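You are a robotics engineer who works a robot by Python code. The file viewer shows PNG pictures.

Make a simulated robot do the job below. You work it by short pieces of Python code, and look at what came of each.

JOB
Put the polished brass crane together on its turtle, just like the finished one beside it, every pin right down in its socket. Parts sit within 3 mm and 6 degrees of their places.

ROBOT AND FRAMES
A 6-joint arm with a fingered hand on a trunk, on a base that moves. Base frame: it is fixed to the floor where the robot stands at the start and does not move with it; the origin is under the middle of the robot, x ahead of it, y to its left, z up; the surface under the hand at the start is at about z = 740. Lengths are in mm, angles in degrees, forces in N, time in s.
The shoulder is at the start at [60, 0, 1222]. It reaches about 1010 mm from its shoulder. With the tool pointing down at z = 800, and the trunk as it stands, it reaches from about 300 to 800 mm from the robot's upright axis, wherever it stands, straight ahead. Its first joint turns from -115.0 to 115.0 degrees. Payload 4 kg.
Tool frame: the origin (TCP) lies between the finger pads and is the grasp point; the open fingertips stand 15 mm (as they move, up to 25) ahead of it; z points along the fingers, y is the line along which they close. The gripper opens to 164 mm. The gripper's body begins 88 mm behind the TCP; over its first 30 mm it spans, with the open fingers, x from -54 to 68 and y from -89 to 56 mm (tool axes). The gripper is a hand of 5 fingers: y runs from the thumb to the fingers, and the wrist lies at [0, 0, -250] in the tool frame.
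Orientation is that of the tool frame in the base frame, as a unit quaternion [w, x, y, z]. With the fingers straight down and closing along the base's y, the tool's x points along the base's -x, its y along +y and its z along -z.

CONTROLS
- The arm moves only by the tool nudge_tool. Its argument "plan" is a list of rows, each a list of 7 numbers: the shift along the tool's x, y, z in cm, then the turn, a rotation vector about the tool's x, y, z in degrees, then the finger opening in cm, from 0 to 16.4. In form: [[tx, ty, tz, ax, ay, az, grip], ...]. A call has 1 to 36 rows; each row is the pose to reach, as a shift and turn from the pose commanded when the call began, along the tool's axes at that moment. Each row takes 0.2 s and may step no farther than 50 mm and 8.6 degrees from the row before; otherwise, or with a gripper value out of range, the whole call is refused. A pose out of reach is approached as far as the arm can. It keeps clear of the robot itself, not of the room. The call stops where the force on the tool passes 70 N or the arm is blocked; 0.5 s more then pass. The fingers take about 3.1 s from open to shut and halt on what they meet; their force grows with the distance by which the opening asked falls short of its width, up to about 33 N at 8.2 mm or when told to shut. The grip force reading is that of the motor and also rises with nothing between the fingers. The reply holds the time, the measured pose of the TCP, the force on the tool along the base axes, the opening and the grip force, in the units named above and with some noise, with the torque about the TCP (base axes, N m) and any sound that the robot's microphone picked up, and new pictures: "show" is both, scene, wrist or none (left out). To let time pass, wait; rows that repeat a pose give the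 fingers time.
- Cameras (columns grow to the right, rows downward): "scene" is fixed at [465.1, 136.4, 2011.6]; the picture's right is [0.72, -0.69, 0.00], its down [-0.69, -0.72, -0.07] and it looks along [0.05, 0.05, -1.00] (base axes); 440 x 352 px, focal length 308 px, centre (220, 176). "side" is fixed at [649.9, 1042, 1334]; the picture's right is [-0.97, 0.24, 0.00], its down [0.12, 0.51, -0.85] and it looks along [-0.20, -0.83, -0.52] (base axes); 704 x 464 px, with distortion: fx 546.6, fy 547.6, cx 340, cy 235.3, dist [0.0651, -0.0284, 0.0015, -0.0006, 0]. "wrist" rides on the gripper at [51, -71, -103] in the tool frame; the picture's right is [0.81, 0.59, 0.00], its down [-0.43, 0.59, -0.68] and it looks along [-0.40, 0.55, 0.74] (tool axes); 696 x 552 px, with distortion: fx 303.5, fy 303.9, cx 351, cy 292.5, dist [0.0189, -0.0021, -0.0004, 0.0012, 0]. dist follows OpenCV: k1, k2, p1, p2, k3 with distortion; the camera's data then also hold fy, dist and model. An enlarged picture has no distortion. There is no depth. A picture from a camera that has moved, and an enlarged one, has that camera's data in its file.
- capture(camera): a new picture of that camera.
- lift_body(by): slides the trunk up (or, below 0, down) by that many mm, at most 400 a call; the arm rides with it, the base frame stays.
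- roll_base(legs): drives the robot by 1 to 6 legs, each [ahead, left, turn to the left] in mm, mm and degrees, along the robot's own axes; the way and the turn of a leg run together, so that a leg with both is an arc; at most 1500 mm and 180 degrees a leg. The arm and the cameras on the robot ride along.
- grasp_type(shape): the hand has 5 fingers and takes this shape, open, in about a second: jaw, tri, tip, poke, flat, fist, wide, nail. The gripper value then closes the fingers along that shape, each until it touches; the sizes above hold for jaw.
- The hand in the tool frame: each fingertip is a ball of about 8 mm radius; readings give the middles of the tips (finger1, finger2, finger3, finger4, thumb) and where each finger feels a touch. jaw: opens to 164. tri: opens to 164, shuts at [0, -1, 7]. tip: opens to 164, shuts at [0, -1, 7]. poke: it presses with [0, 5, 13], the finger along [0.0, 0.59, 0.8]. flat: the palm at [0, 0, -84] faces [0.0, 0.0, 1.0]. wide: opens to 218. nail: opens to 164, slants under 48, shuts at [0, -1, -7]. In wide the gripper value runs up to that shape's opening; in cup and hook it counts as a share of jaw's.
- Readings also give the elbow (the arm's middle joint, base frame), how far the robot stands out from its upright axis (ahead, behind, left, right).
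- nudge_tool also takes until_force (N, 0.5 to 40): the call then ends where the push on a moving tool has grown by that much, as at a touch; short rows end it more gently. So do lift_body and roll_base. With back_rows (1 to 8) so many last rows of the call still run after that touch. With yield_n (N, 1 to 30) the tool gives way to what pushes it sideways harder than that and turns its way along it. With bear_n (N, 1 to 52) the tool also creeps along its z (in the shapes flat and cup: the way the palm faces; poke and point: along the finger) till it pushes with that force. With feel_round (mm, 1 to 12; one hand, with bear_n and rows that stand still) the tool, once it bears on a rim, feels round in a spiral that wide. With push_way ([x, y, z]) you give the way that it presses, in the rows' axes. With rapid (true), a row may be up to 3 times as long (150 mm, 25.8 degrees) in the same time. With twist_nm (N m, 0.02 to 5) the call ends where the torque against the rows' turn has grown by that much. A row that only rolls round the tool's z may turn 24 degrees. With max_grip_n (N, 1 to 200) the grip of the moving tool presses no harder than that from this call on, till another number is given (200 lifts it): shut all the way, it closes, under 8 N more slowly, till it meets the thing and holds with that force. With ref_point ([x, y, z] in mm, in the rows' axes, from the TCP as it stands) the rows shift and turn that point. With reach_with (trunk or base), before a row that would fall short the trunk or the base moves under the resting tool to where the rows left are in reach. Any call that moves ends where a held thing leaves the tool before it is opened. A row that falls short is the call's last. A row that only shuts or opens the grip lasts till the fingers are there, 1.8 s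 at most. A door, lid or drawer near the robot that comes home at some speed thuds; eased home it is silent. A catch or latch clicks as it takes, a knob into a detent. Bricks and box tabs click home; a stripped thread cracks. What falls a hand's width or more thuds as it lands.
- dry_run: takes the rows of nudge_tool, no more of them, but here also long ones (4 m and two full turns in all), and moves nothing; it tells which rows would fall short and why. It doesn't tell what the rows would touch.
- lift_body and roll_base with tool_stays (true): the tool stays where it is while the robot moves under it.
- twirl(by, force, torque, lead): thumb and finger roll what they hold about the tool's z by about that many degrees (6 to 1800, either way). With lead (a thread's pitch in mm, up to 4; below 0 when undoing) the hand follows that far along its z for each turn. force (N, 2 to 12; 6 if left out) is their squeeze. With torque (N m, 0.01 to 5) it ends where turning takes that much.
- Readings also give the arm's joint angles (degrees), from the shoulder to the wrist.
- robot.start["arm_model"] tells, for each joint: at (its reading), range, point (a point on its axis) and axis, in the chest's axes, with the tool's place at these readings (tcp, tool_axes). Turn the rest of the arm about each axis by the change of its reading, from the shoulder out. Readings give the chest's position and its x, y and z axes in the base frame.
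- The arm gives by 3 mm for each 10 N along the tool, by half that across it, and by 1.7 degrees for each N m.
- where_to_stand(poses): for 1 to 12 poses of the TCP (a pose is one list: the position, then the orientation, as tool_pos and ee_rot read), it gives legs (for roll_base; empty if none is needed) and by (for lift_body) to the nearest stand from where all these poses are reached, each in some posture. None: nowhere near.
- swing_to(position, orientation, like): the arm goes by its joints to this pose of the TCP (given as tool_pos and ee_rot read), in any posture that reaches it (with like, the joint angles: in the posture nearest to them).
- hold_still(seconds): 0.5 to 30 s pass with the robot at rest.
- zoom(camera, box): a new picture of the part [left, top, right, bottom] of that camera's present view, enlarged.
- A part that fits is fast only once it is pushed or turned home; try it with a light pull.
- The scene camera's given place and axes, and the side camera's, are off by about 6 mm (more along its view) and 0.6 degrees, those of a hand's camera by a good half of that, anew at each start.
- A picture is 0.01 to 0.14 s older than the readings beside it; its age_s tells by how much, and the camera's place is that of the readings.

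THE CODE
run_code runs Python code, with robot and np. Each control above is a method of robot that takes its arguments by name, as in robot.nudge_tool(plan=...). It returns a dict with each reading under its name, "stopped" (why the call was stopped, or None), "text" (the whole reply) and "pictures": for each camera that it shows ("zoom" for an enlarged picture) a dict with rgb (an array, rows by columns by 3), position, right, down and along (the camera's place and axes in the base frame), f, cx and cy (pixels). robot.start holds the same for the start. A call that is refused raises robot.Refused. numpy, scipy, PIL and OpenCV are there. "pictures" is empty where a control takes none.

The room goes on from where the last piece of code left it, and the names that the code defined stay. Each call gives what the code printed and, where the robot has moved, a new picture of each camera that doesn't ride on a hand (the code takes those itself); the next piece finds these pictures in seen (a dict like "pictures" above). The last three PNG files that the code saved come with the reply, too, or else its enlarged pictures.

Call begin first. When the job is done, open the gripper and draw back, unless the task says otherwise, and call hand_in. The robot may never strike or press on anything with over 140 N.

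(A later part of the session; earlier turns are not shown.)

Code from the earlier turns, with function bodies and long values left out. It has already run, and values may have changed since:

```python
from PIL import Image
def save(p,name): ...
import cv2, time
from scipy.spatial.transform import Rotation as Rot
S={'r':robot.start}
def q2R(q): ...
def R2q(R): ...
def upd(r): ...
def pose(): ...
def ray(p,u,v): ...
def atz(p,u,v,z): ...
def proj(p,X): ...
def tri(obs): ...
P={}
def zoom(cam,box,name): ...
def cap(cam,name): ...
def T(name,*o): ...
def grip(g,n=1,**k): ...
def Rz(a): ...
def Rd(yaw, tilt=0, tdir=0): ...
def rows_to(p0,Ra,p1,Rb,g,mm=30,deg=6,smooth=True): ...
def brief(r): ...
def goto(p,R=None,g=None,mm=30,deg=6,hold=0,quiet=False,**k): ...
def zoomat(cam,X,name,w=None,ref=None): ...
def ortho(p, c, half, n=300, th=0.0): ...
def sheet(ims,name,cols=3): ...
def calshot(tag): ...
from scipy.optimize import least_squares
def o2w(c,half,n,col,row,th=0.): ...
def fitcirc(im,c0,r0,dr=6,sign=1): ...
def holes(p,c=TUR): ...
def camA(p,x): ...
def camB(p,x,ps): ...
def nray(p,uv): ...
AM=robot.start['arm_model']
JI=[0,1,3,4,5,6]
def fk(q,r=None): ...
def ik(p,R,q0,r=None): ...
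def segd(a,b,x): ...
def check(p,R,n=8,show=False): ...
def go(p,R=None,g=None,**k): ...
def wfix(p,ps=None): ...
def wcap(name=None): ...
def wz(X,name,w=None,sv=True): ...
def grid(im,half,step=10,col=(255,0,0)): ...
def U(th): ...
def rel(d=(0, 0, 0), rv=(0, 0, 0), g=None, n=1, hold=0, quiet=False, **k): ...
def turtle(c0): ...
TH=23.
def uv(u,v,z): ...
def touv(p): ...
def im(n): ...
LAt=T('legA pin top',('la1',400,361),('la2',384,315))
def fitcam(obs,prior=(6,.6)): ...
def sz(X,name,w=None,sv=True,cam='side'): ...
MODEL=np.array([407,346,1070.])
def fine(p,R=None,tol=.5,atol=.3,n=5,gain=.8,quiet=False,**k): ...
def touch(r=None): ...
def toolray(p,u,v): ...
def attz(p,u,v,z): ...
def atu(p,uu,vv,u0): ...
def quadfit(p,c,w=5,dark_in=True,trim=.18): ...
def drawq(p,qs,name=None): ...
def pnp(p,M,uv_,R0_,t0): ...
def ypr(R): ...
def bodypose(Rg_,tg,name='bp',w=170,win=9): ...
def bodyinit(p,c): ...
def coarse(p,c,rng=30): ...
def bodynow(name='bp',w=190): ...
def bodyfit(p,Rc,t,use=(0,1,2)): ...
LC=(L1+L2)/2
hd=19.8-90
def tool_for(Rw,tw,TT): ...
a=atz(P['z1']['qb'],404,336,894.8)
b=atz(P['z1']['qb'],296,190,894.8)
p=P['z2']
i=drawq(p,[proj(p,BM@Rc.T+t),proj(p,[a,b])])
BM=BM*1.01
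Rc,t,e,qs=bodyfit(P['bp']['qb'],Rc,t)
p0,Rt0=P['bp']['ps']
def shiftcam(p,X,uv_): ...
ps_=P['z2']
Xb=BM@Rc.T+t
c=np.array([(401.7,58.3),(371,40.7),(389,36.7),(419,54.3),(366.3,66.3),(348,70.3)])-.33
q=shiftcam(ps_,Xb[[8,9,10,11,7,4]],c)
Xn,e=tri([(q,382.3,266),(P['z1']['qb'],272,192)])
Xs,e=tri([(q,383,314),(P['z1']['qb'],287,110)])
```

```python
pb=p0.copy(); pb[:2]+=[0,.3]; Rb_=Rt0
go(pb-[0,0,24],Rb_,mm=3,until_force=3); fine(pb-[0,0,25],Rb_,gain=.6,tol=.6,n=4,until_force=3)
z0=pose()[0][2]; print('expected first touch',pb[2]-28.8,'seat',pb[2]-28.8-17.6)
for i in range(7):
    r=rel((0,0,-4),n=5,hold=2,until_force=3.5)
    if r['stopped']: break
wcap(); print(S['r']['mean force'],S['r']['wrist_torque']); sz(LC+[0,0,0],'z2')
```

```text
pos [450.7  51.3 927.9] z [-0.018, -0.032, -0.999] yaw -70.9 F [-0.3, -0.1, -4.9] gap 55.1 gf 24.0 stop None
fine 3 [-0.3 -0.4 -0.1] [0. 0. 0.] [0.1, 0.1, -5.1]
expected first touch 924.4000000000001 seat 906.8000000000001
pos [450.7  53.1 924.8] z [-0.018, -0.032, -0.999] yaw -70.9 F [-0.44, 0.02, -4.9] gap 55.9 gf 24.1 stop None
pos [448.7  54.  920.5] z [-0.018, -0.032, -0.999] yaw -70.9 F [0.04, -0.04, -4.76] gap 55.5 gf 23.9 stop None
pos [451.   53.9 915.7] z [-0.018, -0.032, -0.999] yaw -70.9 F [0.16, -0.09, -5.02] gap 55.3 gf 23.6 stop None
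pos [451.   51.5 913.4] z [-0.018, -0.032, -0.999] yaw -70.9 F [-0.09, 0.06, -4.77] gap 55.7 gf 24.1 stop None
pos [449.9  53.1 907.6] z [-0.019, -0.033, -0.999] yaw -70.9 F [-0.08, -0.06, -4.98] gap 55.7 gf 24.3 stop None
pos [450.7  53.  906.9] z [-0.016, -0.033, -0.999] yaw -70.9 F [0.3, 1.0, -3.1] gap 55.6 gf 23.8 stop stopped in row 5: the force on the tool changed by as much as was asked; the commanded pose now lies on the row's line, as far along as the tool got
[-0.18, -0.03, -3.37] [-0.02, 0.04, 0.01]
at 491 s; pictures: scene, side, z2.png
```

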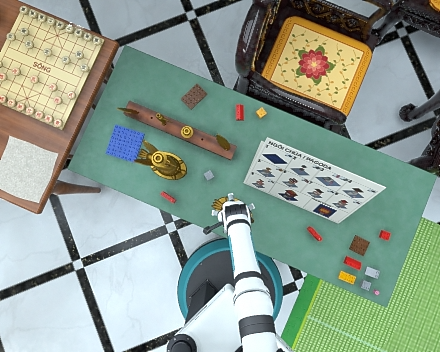

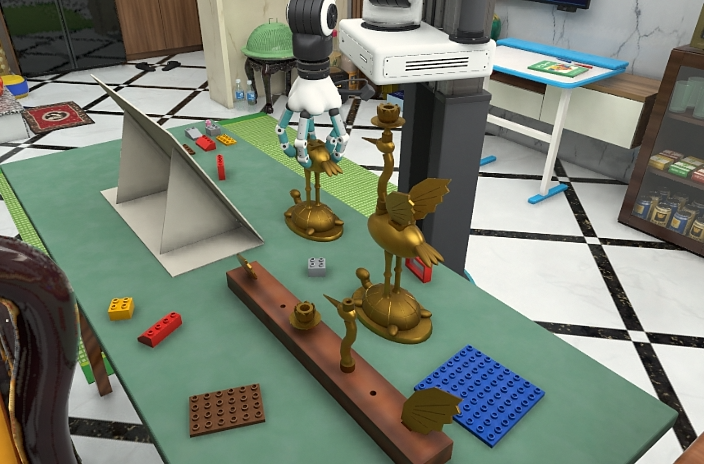

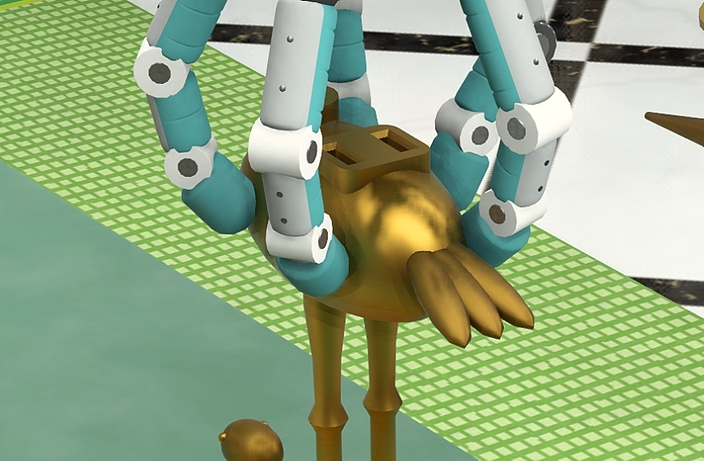

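```python
r=rel((0,0,-4),n=8,hold=2,until_force=11)
r=rel((0,0,0),hold=3)
bodynow()
r=rel(g=20,hold=3,max_grip_n=8)
r=rel(g=70,hold=3); print(touch())
r=rel(g=108,hold=4); print(touch())
p0,R_=pose()
go([p0[0],p0[1],985],R_,mm=5,until_force=3)
S['bodyW']=(Rz(hd),np.array([LC[0],LC[1],928.]))
def bodyworld(name='bp',w=130,use=(0,1,2)):
    wcap(); Rc,t=S['bodyW']; p=wz(t+Rc@np.array([8,0,2.]),name,w,sv=False)
    Rc,t,e,qs=bodyfit(p,Rc,t,use); drawq(p,[qs],name)
    if e<.8: S['bodyW']=(Rc,t)
    print('body',t,ypr(Rc),'rms %.2f'%e); return Rc,t
bodyworld(); sz(LC+[0,0,-20],'z2',170)
```

```text
pos [449.3  52.3 905.8] z [-0.016, -0.033, -0.999] yaw -70.9 F [0.76, -0.28, 2.69] gap 55.9 gf 24.1 stop None
pos [449.3  52.2 905.8] z [-0.016, -0.033, -0.999] yaw -70.9 F [0.42, -0.03, 2.17] gap 55.7 gf 24.3 stop None
body [458.16  52.59 927.64] [-69.99   0.11   0.28] rms 0.42 in tool [ -3.09   7.93 -21.98] [0.91 1.56 1.78]
pos [449.4  52.5 906. ] z [-0.014, -0.03, -0.999] yaw -70.9 F [0.29, 0.2, 2.55] gap 57.3 gf 8.5 stop None
pos [450.3  54.1 906.9] z [-0.016, -0.033, -0.999] yaw -70.9 F [0.13, 0.27, -0.25] gap 72.8 gf 0.1 stop None
 [[40.0, -8.0, 6.3], [25.9, 33.5, 6.7], [-29.3, 33.9, 7.0], [-41.5, -7.5, 8.5], -]
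pos [450.3  54.1 906.7] z [-0.016, -0.033, -0.999] yaw -70.9 F [0.16, 0.11, 0.05] gap 108.6 gf 0.0 stop None
none
pos [450.5  52.  979.7] z [-0.013, -0.032, -0.999] yaw -70.9 F [-0.3, -0.1, 0.0] gap 108.6 gf 0.0 stop None
body [459.63  54.98 926.35] [-70.04  -0.84   0.17] rms 0.46
at 506 s; pictures: scene, side, bp.png, z2.png
```

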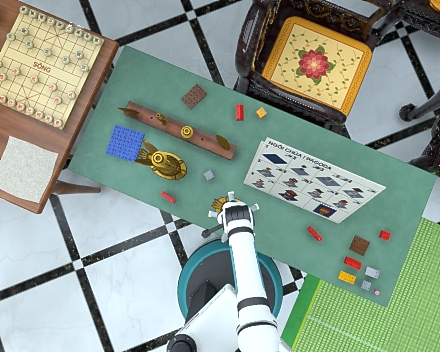

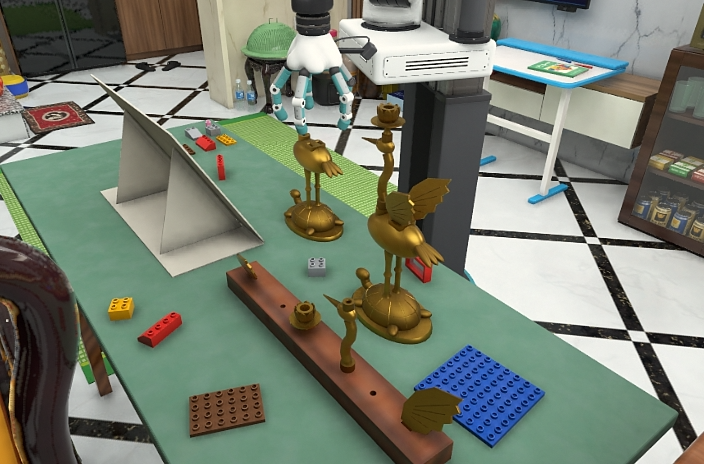

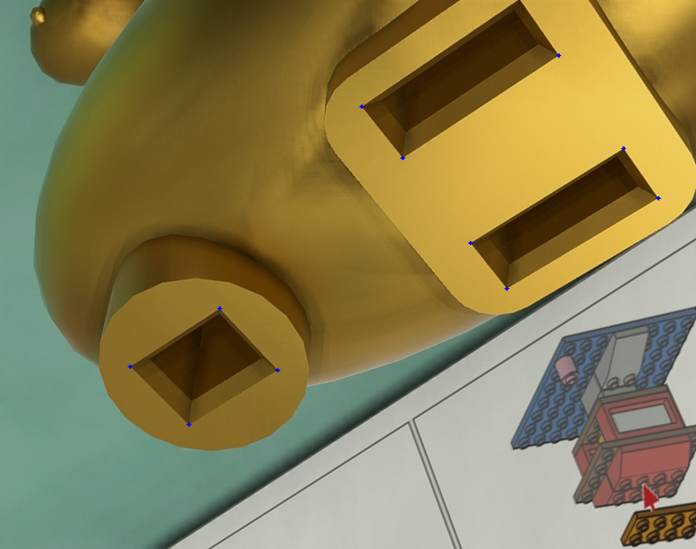

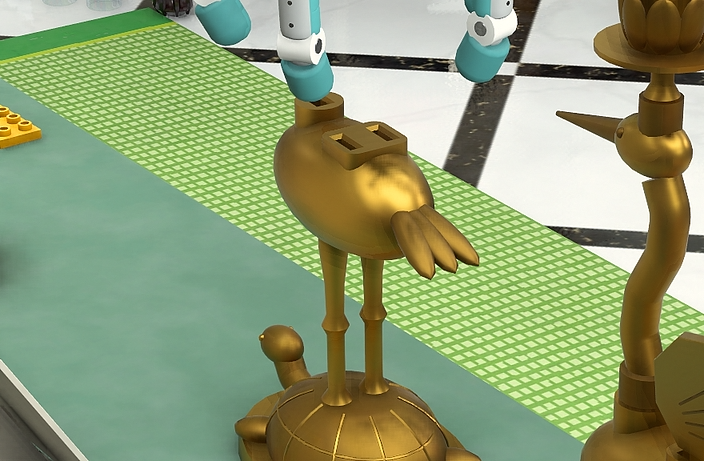

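```python
LEAN=25.
def winggrip(side,tabW,heading,fwd_tilt=0.,back=16.,s=52.):
    # crane frame: x forward, y left, z up; side +1 = left wing (leans to +y); tabW: tab centre at slot mouth
    up=np.array([0,side*np.sin(np.radians(LEAN)),np.cos(np.radians(LEAN))]); xf=np.array([1.,0,0])
    a=np.radians(fwd_tilt); z=-(np.cos(a)*up-np.sin(a)*xf); x=np.cos(a)*xf+np.sin(a)*up; y=np.cross(z,x)
    ball=-back*xf+(s-7)*up
    Rh=Rz(heading); return np.array(tabW)+Rh@(ball-7*z),Rh@np.stack([x,y,z],1)
TA=uv(663.2,-4.4,774.3);TB=uv(663.2,390.5,774.3)
Rc,t=S['bodyW']; SA=t+Rc@[-12.12,10.1,0];SB=t+Rc@[-12.12,-10.1,0]
PO=dict(rA=winggrip(1,TA,-67),cA=winggrip(1,SA,-70),rB=winggrip(-1,TB,-67,15,18),cB=winggrip(-1,SB,-70,15,18))
def virt(u,v,h,z):
    c=uv(u,v,z); return {'chest axes':Rz(h).T,'chest position':c}
def solve(p,R,r):
    d=Rz(-np.degrees(np.arctan2(r['chest axes'][0][1],r['chest axes'][0][0])))@(p-r['chest position']); az=np.degrees(np.arctan2(d[1],d[0]-60))
    q,e=ik(p,R,[-az,30,0,100,0,50,-150],r); return q,e
for u,v,h,z in [(0,0,-25,1150),(0,-100,-25,1150),(0,-100,-35,1100),(0,0,-35,1100),(-120,0,-35,1100),(-120,-200,-25,1100),(-120,-200,-25,1000),(0,-330,0,1100)]:
    print(u,v,h,z)
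    for k,(p,R) in PO.items():
        q,e=solve(p,R,virt(u,v,h,z)); print('   ',k,q.round(0),round(e,1))
```

```text
0 0 -25 1150
    rA [ -52.   92.    0.   12.    2.  102. -176.] 0.2
    cA [ -41.   31.    0.   99.   -2.   75. -183.] 0.0
    rB [ -94.   75.    0.   45.  -33.   59. -113.] 0.0
    cB [ -52.   -3.    0.  149.  -59.   21. -116.] 0.0
0 -100 -25 1150
    rA [ -60.   91.    0.   12.    5.  100. -168.] 7.0
    cA [ -52.   31.    0.  100.    3.   74. -175.] 0.0
    rB [ -99.   92.    0.   12.  -30.   71. -118.] 24.7
    cB [ -71.    0.    0.  145.  -55.   30. -103.] 0.0
0 -100 -35 1100
    rA [ -70.   87.    0.   12.    5.  104. -168.] 9.3
    cA [ -62.   28.    0.   96.    3.   81. -174.] 0.0
    rB [-109.   88.    0.   12.  -30.   74. -120.] 27.2
    cB [ -82.   -6.    0.  142.  -44.   37. -116.] 0.0
0 0 -35 1100
    rA [ -63.   88.    0.   12.    2.  105. -175.] 2.1
    cA [ -52.   28.    0.   96.   -1.   81. -183.] 0.0
    rB [-104.   72.    0.   43.  -32.   63. -117.] 0.0
    cB [ -63.  -10.    0.  146.  -42.   28. -134.] 0.0
-120 0 -35 1100
    rA [ -62.   86.    0.   12.    2.   95. -176.] 66.4
    cA [ -53.   47.    0.   64.   -1.   94. -182.] 0.0
    rB [ -98.   88.    0.   12.  -29.   67. -130.] 32.8
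    cB [ -61.    8.    0.  126.  -39.   29. -138.] 0.0
-120 -200 -25 1100
    rA [ -64.   86.    0.   12.    7.   92. -163.] 69.5
    cA [ -60.   48.    0.   63.    6.   93. -166.] 0.0
    rB [ -97.   89.    0.   12.  -30.   60. -122.] 113.0
    cB [ -77.   15.    0.  117.  -40.   42. -116.] 0.0
-120 -200 -25 1000
    rA [ -64.   79.    0.   12.    8.   99. -162.] 70.9
    cA [ -60.   44.    0.   55.    6.  105. -165.] 0.0
    rB [ -97.   82.    0.   12.  -30.   65. -125.] 110.1
    cB [ -77.    6.    0.  111.  -33.   53. -127.] 0.0
0 -330 0 1100
    rA [ -49.   87.    0.   12.   11.   98. -153.] 29.1
    cA [ -48.   32.    0.   90.   12.   81. -156.] 0.0
    rB [ -82.   88.    0.   12.  -30.   64. -113.] 122.1
    cB [-74.  10.   0. 123. -38.  52. -97.] 0.0
at 506 s; pictures: none, as the robot has not moved
```

```python
p0,R_=pose()
go([p0[0],p0[1],1030],Rd(-60),g=160,mm=12)
print(check(uv(250,40,1000),Rd(-45),show=True),check(uv(250,40,880),Rd(-45),show=True))
go(uv(250,40,1000),Rd(-45),mm=15)
go(uv(240,40,900),Rd(-45),mm=12)
wcap('w1')
```

```text
pos [ 449.7   53.7 1031.3] z [0.003, 0.001, -1.0] yaw -60.3 F [0.1, -0.1, 0.5] gap 159.9 gf 0.1 stop None
[-86.29  12.9    0.   120.9    0.06  46.14  41.42] model dist 263 []
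[-86.3   27.84   0.   122.07   0.09  30.02  41.4 ] model dist 263 []
[] []
pos [ 214.7  132.1 1001.5] z [-0.002, 0.001, -1.0] yaw -45.2 F [0.8, 0.5, -0.6] gap 159.9 gf 0.1 stop None
pos [206.5 130.1 900.9] z [-0.001, -0.002, -1.0] yaw -44.8 F [-0.3, -0.9, 0.7] gap 159.9 gf 0.1 stop None
at 517 s; pictures: scene, side, w1.png
```

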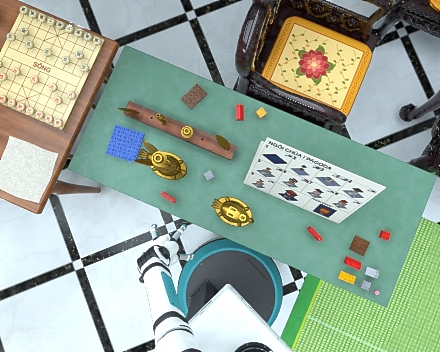

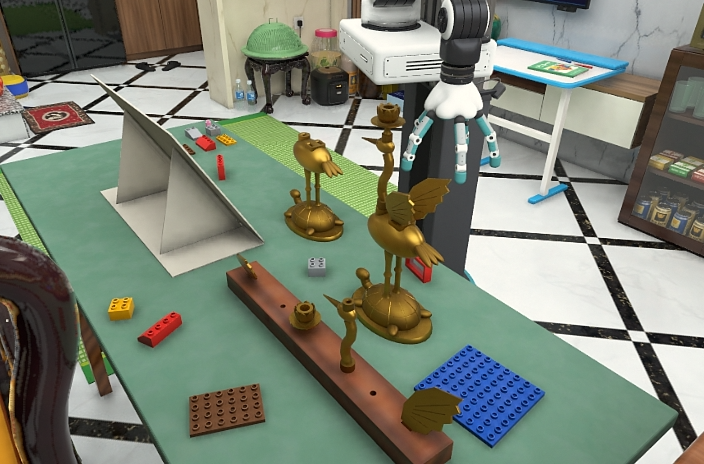

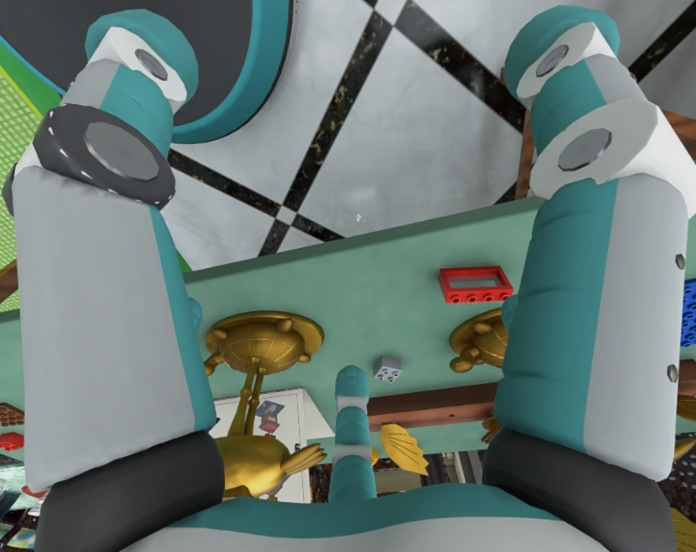

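```python
def solve(p,R,r):
    d=np.array(r['chest axes'])@(p-r['chest position']); az=np.degrees(np.arctan2(d[1],d[0]-60))
    q,e=ik(p,R,[-az,30,0,100,0,50,-150],r); return q,e
for u,v,h,z in [(110,-200,23,1300),(110,-200,40,1300),(130,-200,40,1300),(130,-230,40,1300),(130,-200,40,1350),(0,0,23,1150),(0,-330,23,1150),(-50,-330,23,1100)]:
    print(u,v,h,z)
    for k,(p,R) in PO.items():
        q,e=solve(p,R,virt(u,v,h,z)); q2,e2=solve(p+[0,0,60],R,virt(u,v,h,z)); print('   ',k,q.round(0),round(e,1),q2.round(0),round(e2,1))
go(uv(240,-60,960),Rd(-45),mm=12) if not check(uv(240,-60,960),Rd(-45),show=True) else None
wcap(); wz([460,54,870],'z1',150)
```

```text
110 -200 23 1300
    rA [ -19.   81.    0.   56.    9.   67. -166.] 0.0 [ -19.   72.    0.   64.    8.   68. -166.] 0.0
    cA [ -13.   36.    0.  122.    9.   46. -172.] 0.0 [ -13.   27.    0.  124.    8.   53. -171.] 0.0
    rB [ -61.  103.    0.   12.  -31.   65. -104.] 30.5 [ -61.   99.    0.   12.  -30.   71. -106.] 20.7
    cB [-50.  27.   0. 154. -96.  29. -27.] 0.0 [-50.  11.   0. 157. -73.  30. -54.] 0.0
110 -200 40 1300
    rA [  -0.   80.    0.   58.    8.   66. -167.] 0.0 [  -0.   72.    0.   65.    8.   68. -167.] 0.0
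    cA [   7.   36.    0.  122.    8.   46. -173.] 0.0 [   7.   27.    0.  124.    7.   53. -172.] 0.0
    rB [ -43.  103.    0.   12.  -31.   66. -104.] 22.8 [ -43.   99.    0.   12.  -30.   71. -106.] 12.8
    cB [ -30.   27.    0.  155. -102.   29.  -25.] 0.0 [-30.  10.   0. 159. -78.  29. -52.] 0.0
130 -200 40 1300
    rA [  -1.   77.    0.   64.    8.   63. -168.] 0.0 [  -1.   69.    0.   71.    8.   65. -167.] 0.0
    cA [   6.   35.    0.  126.    8.   44. -173.] 0.0 [   6.   25.    0.  128.    7.   52. -172.] 0.0
    rB [ -45.  103.    0.   12.  -31.   67. -103.] 17.5 [ -45.   99.    0.   12.  -30.   73. -105.] 7.4
    cB [ -34.   27.    0.  157. -101.   29.  -21.] 0.0 [-34.   9.   0. 161. -76.  30. -50.] 0.0
130 -230 40 1300
    rA [  -3.   79.    0.   61.    9.   64. -165.] 0.0 [  -3.   70.    0.   68.    9.   66. -165.] 0.0
    cA [   2.   35.    0.  125.   11.   45. -171.] 0.0 [   2.   26.    0.  126.    9.   52. -170.] 0.0
    rB [ -46.  103.    0.   12.  -31.   66. -102.] 32.2 [ -46.   99.    0.   12.  -30.   71. -105.] 22.4
    cB [-39.  27.   0. 154. -91.  29. -27.] 0.0 [-39.  11.   0. 157. -69.  31. -53.] 0.0
130 -200 40 1350
    rA [  -1.   85.    0.   57.    8.   62. -168.] 0.0 [  -1.   76.    0.   65.    8.   63. -167.] 0.0
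    cA [   6.   43.    0.  123.    9.   39. -175.] 0.0 [   6.   33.    0.  126.    8.   45. -173.] 0.0
    rB [ -45.  107.    0.   12.  -32.   63. -101.] 27.6 [ -45.  102.    0.   12.  -31.   68. -103.] 15.7
    cB [ -34.   40.    0.  153.   65.  -32. -184.] 0.0 [-34.  24.   0. 158. -97.  29. -25.] 0.0
0 0 23 1150
    rA [  -1.   77.    0.   39.    0.   89. -179.] 0.0 [  -1.   71.    0.   43.    0.   92. -179.] 0.0
    cA [  12.   29.    0.  102.   -4.   73. -187.] 0.0 [  12.   24.    0.  100.   -4.   80. -187.] 0.0
    rB [ -45.   65.    0.   63.  -37.   51. -108.] 0.0 [ -45.   59.    0.   66.  -36.   54. -111.] 0.0
    cB [   5.   -6.    0.  152.  -60.   16. -124.] 0.0 [   5.  -17.    0.  150.  -34.   25. -150.] 0.0
0 -330 23 1150
    rA [ -25.   91.    0.   12.   11.   95. -155.] 23.9 [ -25.   86.    0.   12.   11.  100. -154.] 22.0
    cA [ -23.   34.    0.   94.   11.   75. -159.] 0.0 [ -23.   29.    0.   93.   11.   81. -158.] 0.0
    rB [ -59.   91.    0.   12.  -30.   62. -111.] 111.4 [ -59.   88.    0.   12.  -30.   66. -113.] 107.5
    cB [-50.  13.   0. 129. -43.  45. -91.] 0.0 [-50.   6.   0. 127. -38.  51. -99.] 0.0
-50 -330 23 1100
    rA [ -24.   87.    0.   12.   10.   96. -156.] 41.4 [ -23.   82.    0.   12.   10.  100. -155.] 41.3
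    cA [ -21.   37.    0.   82.   10.   85. -159.] 0.0 [ -21.   33.    0.   78.   10.   91. -158.] 0.0
    rB [ -56.   88.    0.   12.  -30.   62. -115.] 124.6 [ -56.   85.    0.   12.  -30.   65. -117.] 122.2
    cB [ -45.   12.    0.  121.  -39.   49. -102.] 0.0 [ -45.    6.    0.  118.  -35.   56. -109.] 0.0
[-79.8    5.58   0.   138.23   0.16  36.11  34.85] model dist 300 []
pos [242.   39.8 959.4] z [-0.004, -0.0, -1.0] yaw -44.8 F [0.1, 0.3, -0.6] gap 159.9 gf 0.0 stop None
at 520 s; pictures: scene, side, z1.png
```

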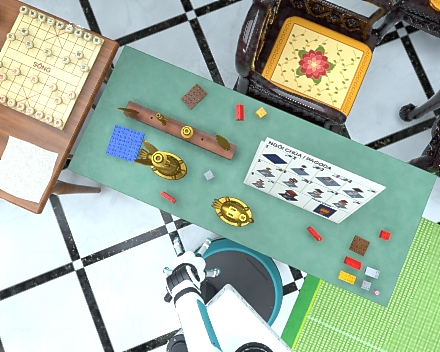

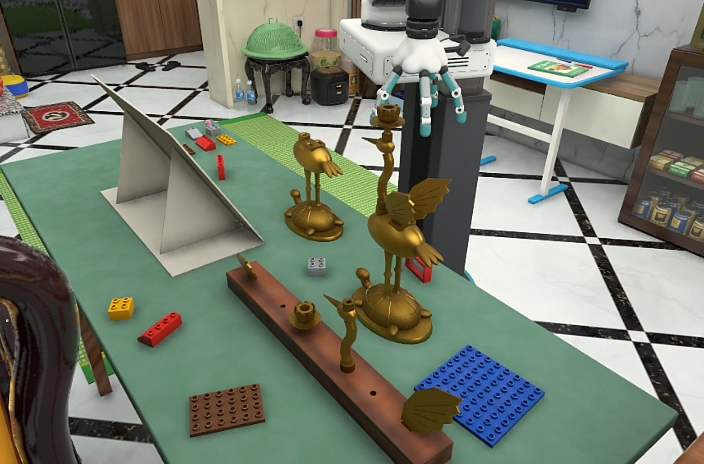

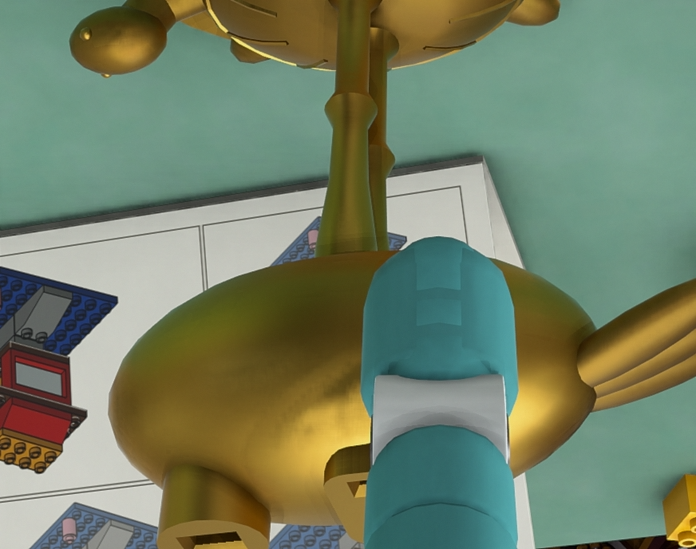

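```python
for u,v,h,z in [(120,-300,0,1300),(120,-290,20,1300)]:
    for k in ('rA','cA'):
        p,R=PO[k];q,e=solve(p,R,virt(u,v,h,z)); q2,e2=solve(p+[0,0,80],R,virt(u,v,h,z)); print('   ',k,q.round(0),round(e,1),q2.round(0),round(e2,1))
LEAF=(uv(722,-122,1008),uv(722,-541,1008))
def check(p,R,n=10,show=False):
    p0,Ra=pose(); q=np.array(S['r']['joint angles'],float); rv=Rot.from_matrix(Ra.T@R).as_rotvec(); bad=[];dm=[];dl=[]
    for k in np.arange(1,n+1)/n:
        q,e=ik(p0+(np.array(p)-p0)*k,Ra@Rot.from_rotvec(rv*k).as_matrix(),q)
        t,_,pts=fk(q); dm.append(min(segd(pts[3],pts[5],MODEL),segd(pts[5],t,MODEL)))
        dl.append(min(min(segd(pts[3],pts[5],x),segd(pts[5],t,x)) for x in np.linspace(*LEAF,15)))
        if e>1: bad.append('unreach')
        for i in JI:
            if not AM['range'][i][0]+1.5<q[i]<AM['range'][i][1]-1.5: bad.append('j%d=%.0f'%(i,q[i]))
        if q[5]<min(18,S['r']['joint angles'][5]-.5): bad.append('wrist %.0f'%q[5])
    if min(dm)<120 : bad.append('model %.0f'%min(dm))
    if min(dl)<95 : bad.append('leaflet %.0f'%min(dl))
    if show: print(q,'model %.0f leaflet %.0f'%(min(dm),min(dl)),bad)
    return bad
def baseto(u,v,h,**k):
    x,y,h0=S['r']['robot x, y, heading']; d=uv(u,v,0)-[x,y,0]; legs=[]
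    dl=Rz(-h0)@d
    if np.linalg.norm(dl)>5: legs.append([float(dl[0]),float(dl[1]),0.])
    if abs(h-h0)>1.5: legs.append([0.,0.,float(h-h0)])
    r=upd(robot.roll_base(legs=legs,**k)); x,y,h0=r['robot x, y, heading']; print('base',touv(np.array([x,y,0]))[:2],h0,r['stopped']); brief(r); return r
def trunk(z,**k):
    r=upd(robot.lift_body(by=float(z-S['r']['chest position'][2]),**k)); print('trunk',r['chest position'],r['joint angles'],r['stopped']); return r
trunk(1300)
r=baseto(120,-295,0.3,until_force=10)
```

```text
rA [ -52.   92.    0.   34.   12.   77. -157.] 0.0 [ -52.   78.    0.   48.   12.   76. -157.] 0.0
    cA [ -51.   40.    0.  115.   17.   49. -163.] 0.0 [ -51.   29.    0.  117.   15.   57. -160.] 0.0
    rA [ -30.   86.    0.   45.   11.   72. -159.] 0.0 [ -30.   74.    0.   56.   11.   73. -159.] 0.0
    cA [ -28.   38.    0.  118.   15.   47. -165.] 0.0 [ -28.   27.    0.  120.   14.   56. -162.] 0.0
trunk [127.3, -299.6, 1299.4] [-80.5, 5.3, 0.0, 138.1, 0.2, 36.7, 35.3] None
base [ 122.9  -293.23] 0.2 None
pos [ 342.   118.9 1094.5] z [-0.005, -0.002, -1.0] yaw -44.7 F [0.7, 0.4, 0.1] gap 159.9 gf 0.1 stop None
at 525 s; pictures: scene, side
```

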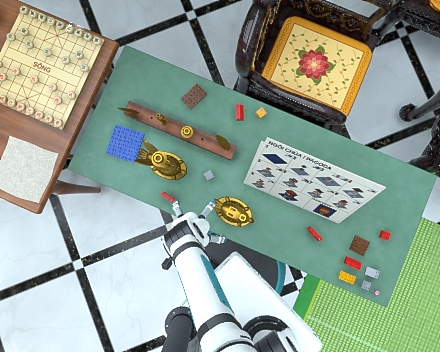

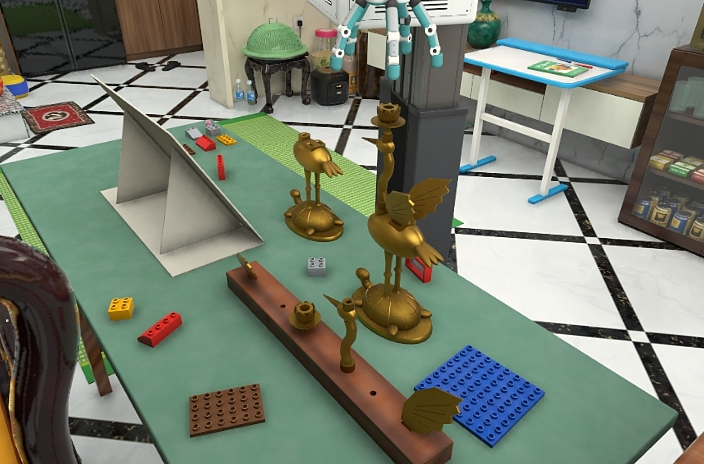

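```python
go(uv(480,-120,1130),Rd(0),mm=20)
r=baseto(123,-293,28,tool_stays=True,until_force=10); print(r['joint angles'],r['chest position'])
go(uv(560,-60,1130),Rd(60),mm=20)
go(uv(680,20,1100),Rd(105),mm=20)
pg,Rg=PO['rA']; print(check(pg+[0,0,130],Rg,show=True))
go(pg+[0,0,130],Rg,mm=10,deg=3)
wcap('w1')
```

```text
pos [ 487.8   76.9 1130.4] z [0.0, 0.0, -1.0] yaw -0.2 F [-0.2, 0.2, 0.0] gap 159.9 gf 0.1 stop None
base [ 120.79 -296.9 ] 27.8 None
pos [ 488.9   75.8 1128.5] z [-0.002, 0.002, -1.0] yaw -0.1 F [0.0, -0.3, 0.3] gap 159.9 gf 0.1 stop None
[-24.2, 0.1, 0.0, 137.3, 0.2, 42.5, -37.8] [227.1, -220.3, 1298.8]
pos [ 538.3  163.7 1131.5] z [0.001, -0.009, -1.0] yaw 60.1 F [-0.5, -0.3, -1.1] gap 159.9 gf 0.1 stop None
pos [ 616.9  284.7 1101.7] z [0.001, 0.002, -1.0] yaw 104.8 F [0.7, 0.0, -0.9] gap 159.9 gf 0.0 stop None
[ -21.16   66.43    0.     62.58   11.23   73.95 -159.16] model 220 leaflet 134 []
[]
pos [626.6 280.7 949.1] z [-0.393, -0.162, -0.905] yaw 113.3 F [0.8, -0.2, 0.1] gap 159.9 gf 0.0 stop None
at 543 s; pictures: scene, side, w1.png
```

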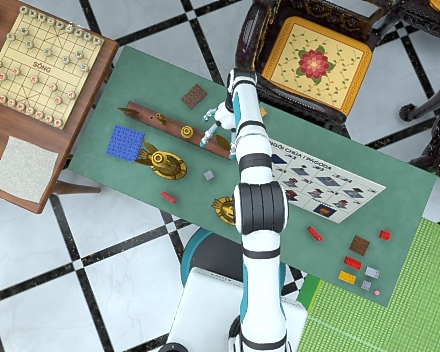

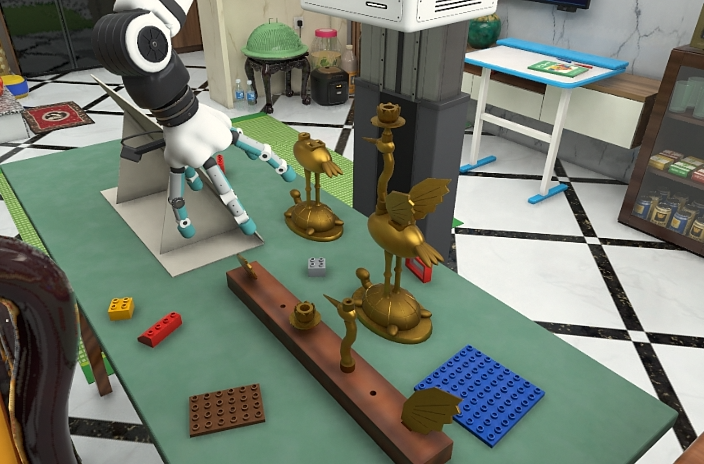

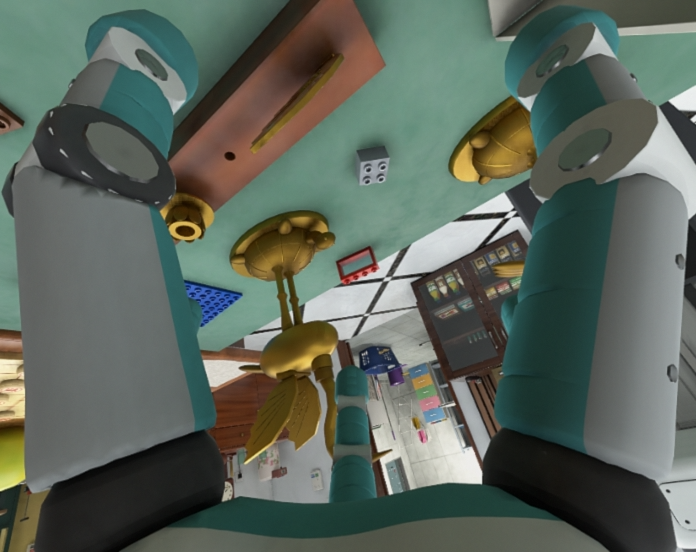

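```python
wz(TA+[7,18,35],'wa3',150)
pa=pg-75*Rg[:,2]+15*U(TH+90)
go(pa,Rg,g=90,mm=8,until_force=3,hold=3)
wcap('w1'); wz(TA+[7,18,35],'wa4',170)
print(touv(pose()[0]),S['r']['joint angles'])
```

```text
pos [651.6 303.1 888.4] z [-0.386, -0.168, -0.907] yaw 112.8 F [-0.12, 0.29, 0.3] gap 89.9 gf 0.1 stop None
[718.14  24.44 888.4 ] [-21.0, 81.6, 0.0, 42.4, 10.8, 78.8, -158.0]
at 547 s; pictures: scene, side, wa3.png, w1.png, wa4.png
```

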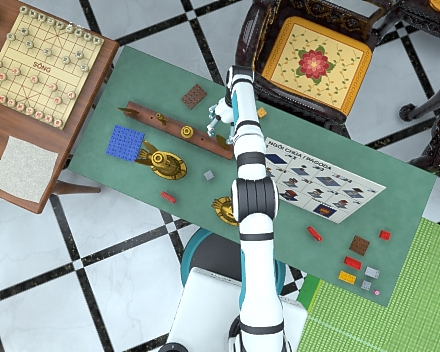

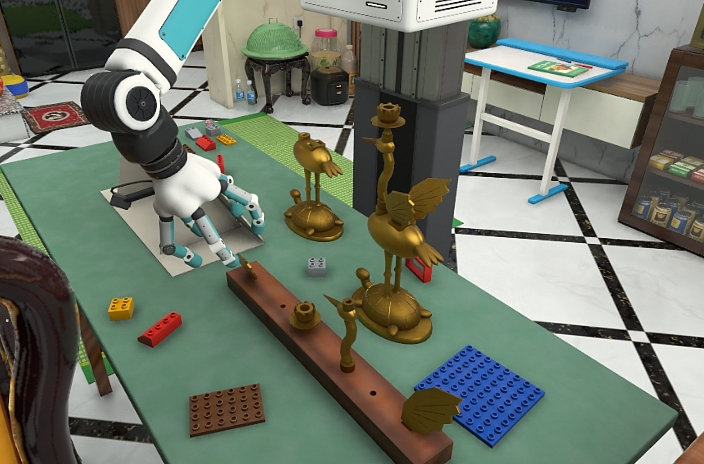

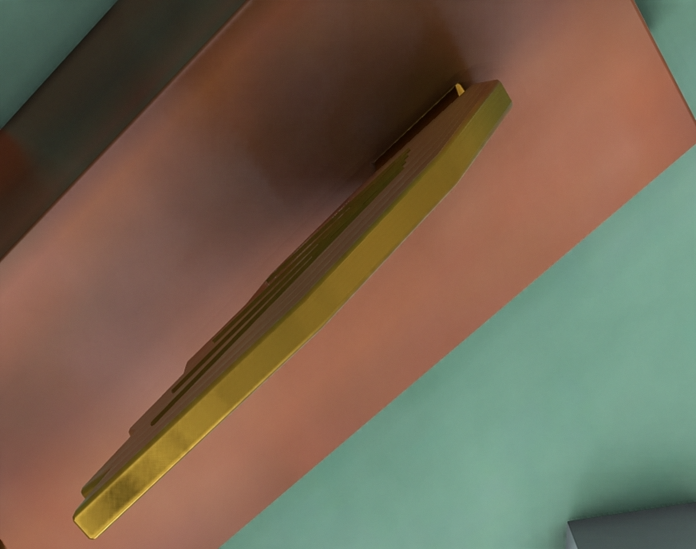

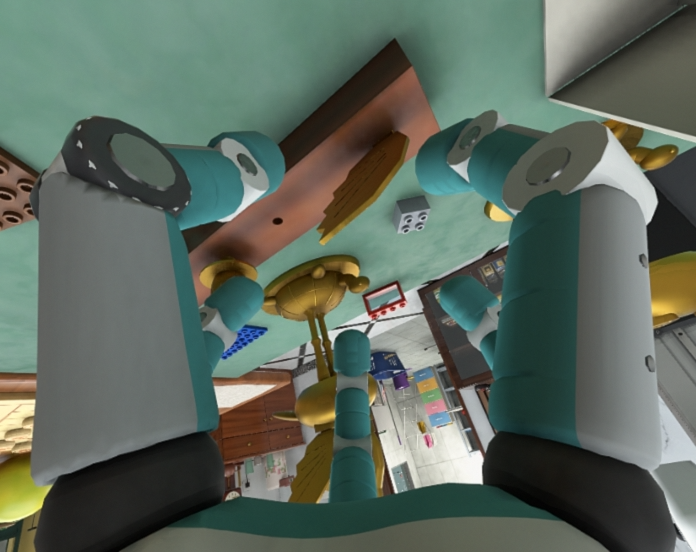

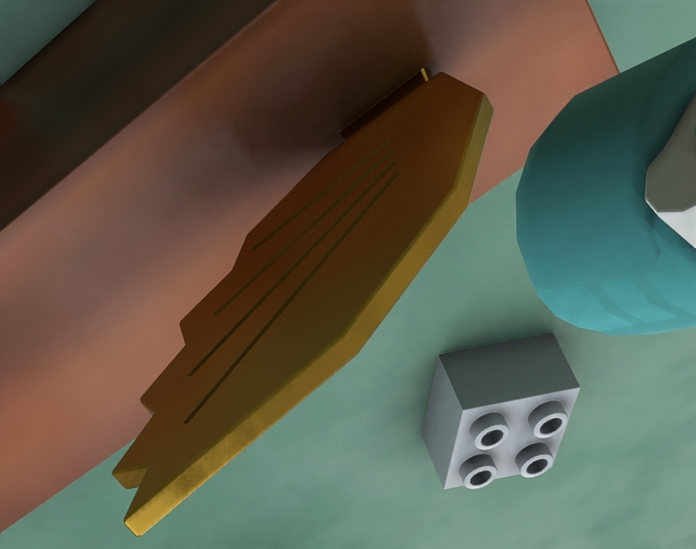

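```python
W={}
for n,a,b in [('tip o',(73,517),(124,519)),('tip i',(93,539),(140,536)),('top o',(301,303),(343,332)),('top i',(322,326),(358,354)),('fu i',(458,180),(469,204)),('f o',(498,80),(483,92)),('f i',(511,101),(493,109)),('slot f',(457,84),(422,67)),('slot r',(374,163),(342,133)),('rib1e',(152,423),(185,422)),('rib2e',(173,391),(189,376)),('rib3e',(214,343),(215,316)),('rib4e',(267,282),(253,249))]:
    X,e=tri([(P['wa3'],*a),(P['wa4'],*b)]); W[n]=X; x=touv(X)-touv(TA); c,s=np.cos(np.radians(25)),np.sin(np.radians(25))
    print(n,x,e.round(2),'normal %.2f  s %.1f'%(x[0]*c-x[2]*s,x[0]*s+x[2]*c))
print('old inner-face points')
for x in [(693.53,47.62,846.06),(688.97,9.71,836.58),(681.64,-10.51,815.96),(687.31,36.93,832.28),(668.1,-3.72,789.55),(669.62,23.47,793.2)]:
    x=np.array(x)-touv(TA); print(x,'normal %.2f  s %.1f'%(x[0]*c-x[2]*s,x[0]*s+x[2]*c))
print('rack hole of leg',touv(atz(P['w1'],277.5,220.5,774.3)),touv(LAt))
```

```text
tip o [31.91 53.5  67.34] [0.18 0.18] normal 0.46  s 74.5
tip i [29.06 53.27 69.23] [0.16 0.16] normal -2.92  s 75.0
top o [26.99 15.07 57.03] [0.54 0.54] normal 0.36  s 63.1
top i [24.46 14.63 59.57] [0.25 0.25] normal -3.01  s 64.3
fu i [15.75 -6.45 40.17] [0.39 0.39] normal -2.70  s 43.1
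f o [  8.65 -15.1   15.87] [0.23 0.23] normal 1.13  s 18.0
f i [  6.18 -15.19  17.53] [0.21 0.21] normal -1.81  s 18.5
slot f [ 0.43 -8.07 -6.35] [0.29 0.29] normal 3.07  s -5.6
slot r [ 1.24  8.54 -4.39] [0.24 0.24] normal 2.98  s -3.5
rib1e [26.46 42.13 53.6 ] [0.13 0.13] normal 1.33  s 59.8
rib2e [20.81 41.68 40.92] [0.06 0.06] normal 1.57  s 45.9
rib3e [14.42 36.94 27.09] [0.22 0.22] normal 1.62  s 30.6
rib4e [ 8.34 28.81 13.25] [0.23 0.23] normal 1.96  s 15.5
old inner-face points
[30.33 52.02 71.76] normal -2.84  s 77.9
[25.77 14.11 62.28] normal -2.97  s 67.3
[18.44 -6.11 41.66] normal -0.89  s 45.5
[24.11 41.33 57.98] normal -2.65  s 62.7
[ 4.9   0.68 15.25] normal -2.00  s 15.9
[ 6.42 27.87 18.9 ] normal -2.17  s 19.8
rack hole of leg [666.63  98.71 774.3 ] [663.21 100.62 886.27]
at 547 s; pictures: none, as the robot has not moved
```

```python
upd(robot.grasp_type(shape='tri')); S['g']=160
r=rel(g=28,hold=10,max_grip_n=10)
pg=PO['rA'][0]+2.1*Rg[:,1]+2*U(TH+90)+1.5*Rg[:,2]
go(pg-45*Rg[:,2]+8*U(TH+90),Rg,mm=5,until_force=2.5); fine(pg-45*Rg[:,2]+8*U(TH+90),Rg,gain=.6,tol=1,n=2)
go(pg,Rg,mm=3,until_force=2.5); fine(pg,Rg,gain=.6,tol=.6,n=5)
wcap('w1'); wz(TA+[7,12,25],'wa5',240); sz(pg,'z2',150)
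```

```text
pos [651.5 303.2 888.4] z [-0.386, -0.168, -0.907] yaw 112.8 F [0.13, 0.02, -0.03] gap 27.8 gf 0.0 stop None
pos [635.4 294.3 862.7] z [-0.394, -0.163, -0.905] yaw 112.9 F [0.9, -0.7, 0.4] gap 27.8 gf 0.0 stop None
fine 2 [ 0.44 -0.46 -0.86] [-0.25  0.01 -0.35] [0.0, 1.0, 0.4]
pos [623.5 280.2 821.7] z [-0.386, -0.168, -0.907] yaw 112.8 F [-0.8, 0.0, 0.0] gap 27.8 gf 0.1 stop None
fine 5 [-0.44  0.65  0.26] [-0.22 -0.03  0.17] [0.0, 0.6, -0.1]
at 565 s; pictures: scene, side, w1.png, wa5.png, z2.png
```

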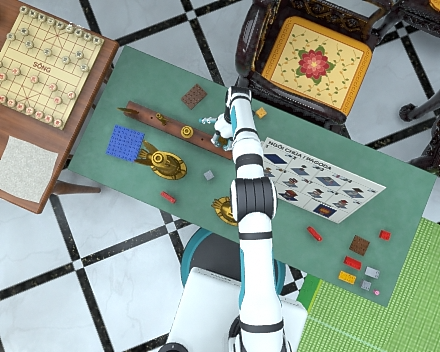

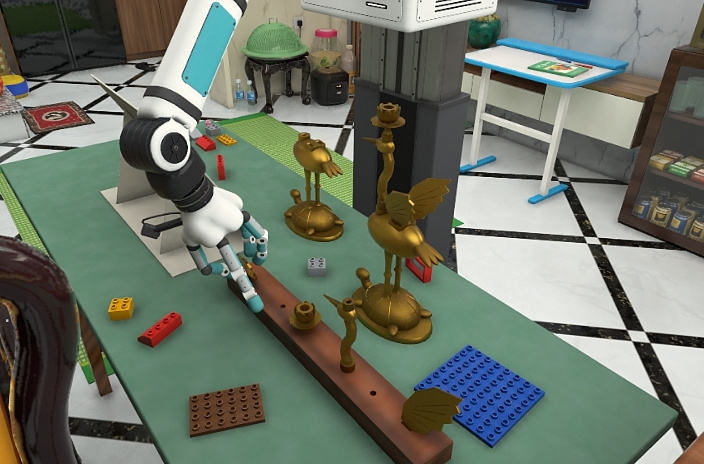

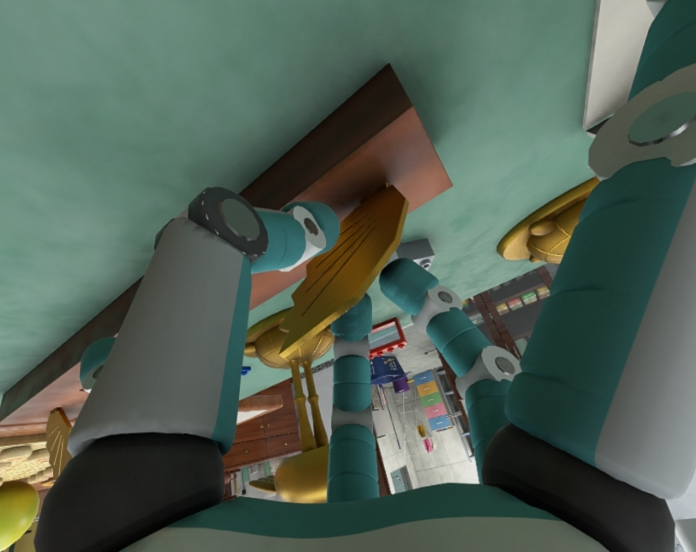

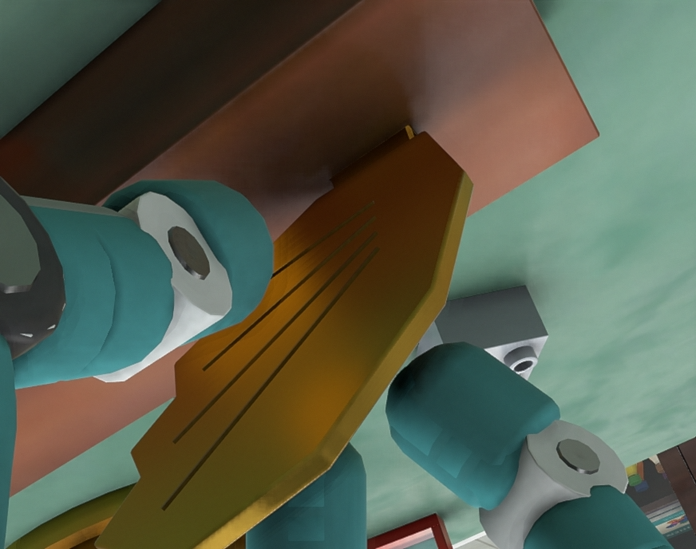

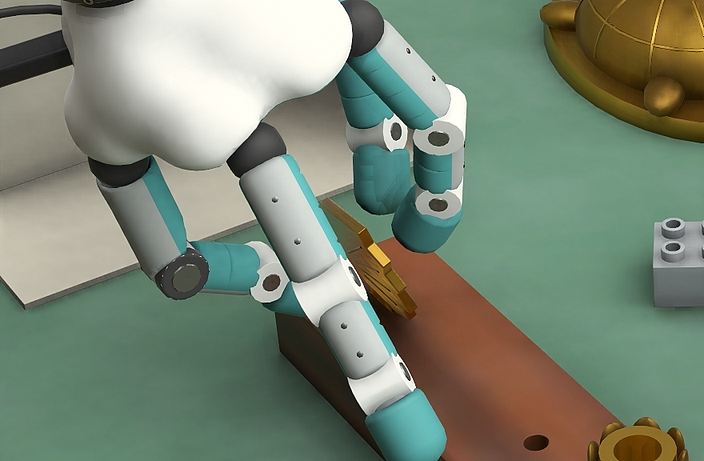

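```python
p=P['wa5']; p0,R_=p['ps']
for n,a,b,c_ in [('rib1e',(152,423),(185,422),(164,509)),('rib2e',(173,391),(189,376),(175,442)),('rib3e',(214,343),(215,316),(204,370)),('slot f',(457,84),(422,67),(408,125)),('slot r',(374,163),(342,133),(331,177)),('f o',(498,80),(483,92),(463,170))]:
    X,e=tri([(P['wa3']['qb'],*a),(P['wa4']['qb'],*b),(p['qb'],*c_)]); print(n,touv(X)-touv(TA),'tool',R_.T@(X-p0),e)
for g in (16,10,6):
    r=rel(g=g,hold=3,max_grip_n=7); print(r['fingertips'],touch())
r=rel(g=0,hold=6,max_grip_n=7); print(r['fingertips'],touch())
wcap(); wz(TA+[7,12,25],'wa6',240)
```

```text
rib1e [29.5  41.08 57.73] tool [-22.48  -3.78 -13.5 ] [0.77 1.1  0.39]
rib2e [23.7  40.79 44.94] tool [-22.13  -3.92   0.54] [0.7  1.01 0.38]
rib3e [17.55 36.16 31.5 ] tool [-17.43  -4.02  15.3 ] [0.82 1.22 0.48]
slot f [ 3.87 -8.01 -0.97] tool [26.9  -5.36 50.31] [0.95 1.26 0.32]
slot r [ 3.64  8.53 -0.83] tool [10.36 -5.06 50.35] [0.88 1.18 0.36]
f o [ 11.65 -14.78  20.32] tool [33.57 -3.44 27.69] [0.82 1.24 0.43]
pos [623.6 280.1 821.3] z [-0.39, -0.161, -0.907] yaw 112.8 F [0.04, -0.04, 0.07] gap 14.7 gf 0.1 stop None
[[113.1, -36.8, -9.7], [9.1, 12.9, 7.4], [-8.9, 12.0, 7.6], [-110.9, -36.3, -9.6], [0.2, -15.4, 6.5]] none
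pos [623.6 280.1 821.2] z [-0.39, -0.161, -0.907] yaw 112.8 F [0.17, 0.18, 0.34] gap 11.5 gf 6.7 stop None
[[101.9, -32.2, -2.4], [6.7, 8.3, 5.1], [-7.7, 7.9, 4.8], [-100.6, -33.2, -0.5], [0.3, -9.5, 3.8]]  [-, -, [-2.3, 4.6, 6.0], -, [0.0, -3.4, 4.1]]
pos [623.6 280.2 821.2] z [-0.39, -0.161, -0.907] yaw 112.8 F [0.21, -0.22, 0.01] gap 11.4 gf 6.7 stop None
[[89.9, -28.8, 5.5], [6.7, 8.3, 5.1], [-6.1, 7.2, 4.3], [-89.8, -28.4, 5.6], [0.3, -9.5, 3.8]]  [-, -, [-3.0, 3.8, 4.8], -, [0.0, -3.1, 4.1]]
pos [623.6 280.2 821.2] z [-0.39, -0.161, -0.907] yaw 112.8 F [0.13, -0.15, -0.05] gap 11.5 gf 7.3 stop None
[[89.9, -28.8, 5.5], [7.2, 7.6, 4.2], [-6.1, 7.2, 4.3], [-89.8, -28.4, 5.6], [0.3, -9.5, 3.8]]  [-, -, [-2.9, 4.8, 4.7], -, [0.4, -3.0, 4.1]]
at 572 s; pictures: scene, side, wa6.png
```

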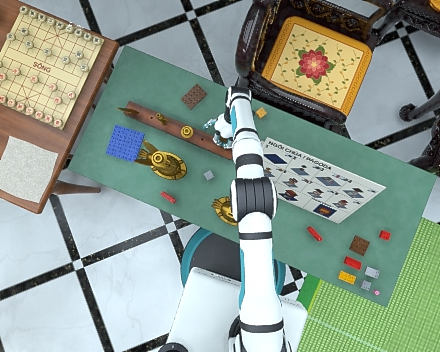

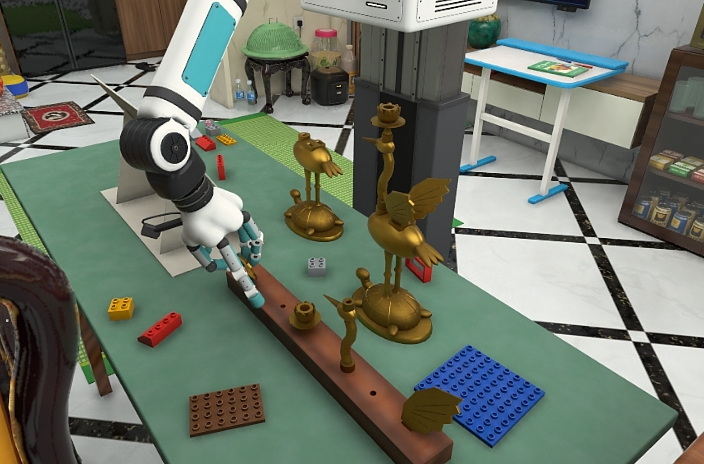

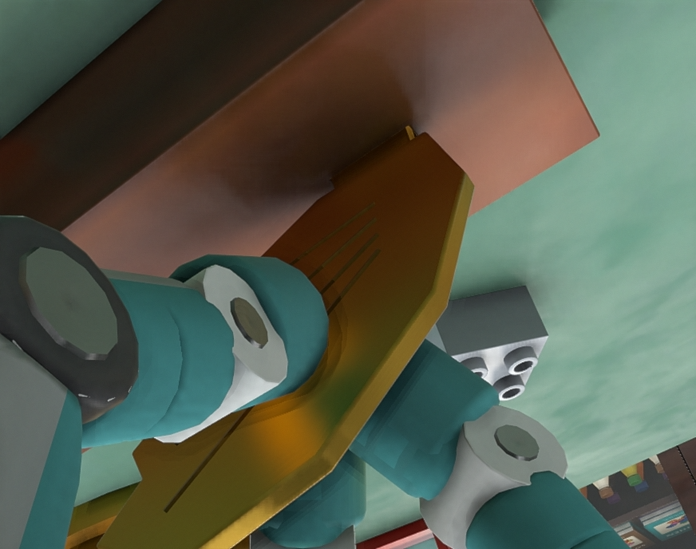

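```python
r=rel(g=0,hold=5,max_grip_n=14); print(r['fingertips'],touch())
r=rel(g=0,hold=5,max_grip_n=22); print(r['fingertips'],touch())
wcap(); wz(TA+[7,12,25],'wa7',240); print(touch())
```

```text
pos [623.5 280.1 821. ] z [-0.39, -0.161, -0.907] yaw 112.8 F [0.07, 0.16, -0.11] gap 10.3 gf 14.6 stop None
[[88.9, -29.3, 5.6], [6.5, 6.7, 3.7], [-5.7, 6.3, 4.3], [-88.8, -29.7, 6.0], [0.0, -8.5, 3.8]]  [-, [4.4, 4.2, 4.3], [-2.7, 2.1, 4.3], -, [0.0, -3.5, 3.4]]
pos [623.5 280.1 820.9] z [-0.39, -0.161, -0.907] yaw 112.8 F [-0.12, -0.3, -0.13] gap 10.7 gf 22.1 stop None
[[88.9, -29.3, 5.6], [6.5, 6.7, 3.7], [-6.2, 5.8, 4.4], [-88.8, -29.7, 6.0], [0.0, -8.5, 3.8]]  [-, [4.5, 3.0, 4.1], [-4.5, 3.2, 4.1], -, [0.1, -3.4, 3.3]]
 [-, [3.6, 2.7, 4.1], [-3.8, 1.8, 4.1], -, [0.4, -2.9, 4.4]]
at 575 s; pictures: scene, side, wa7.png
```

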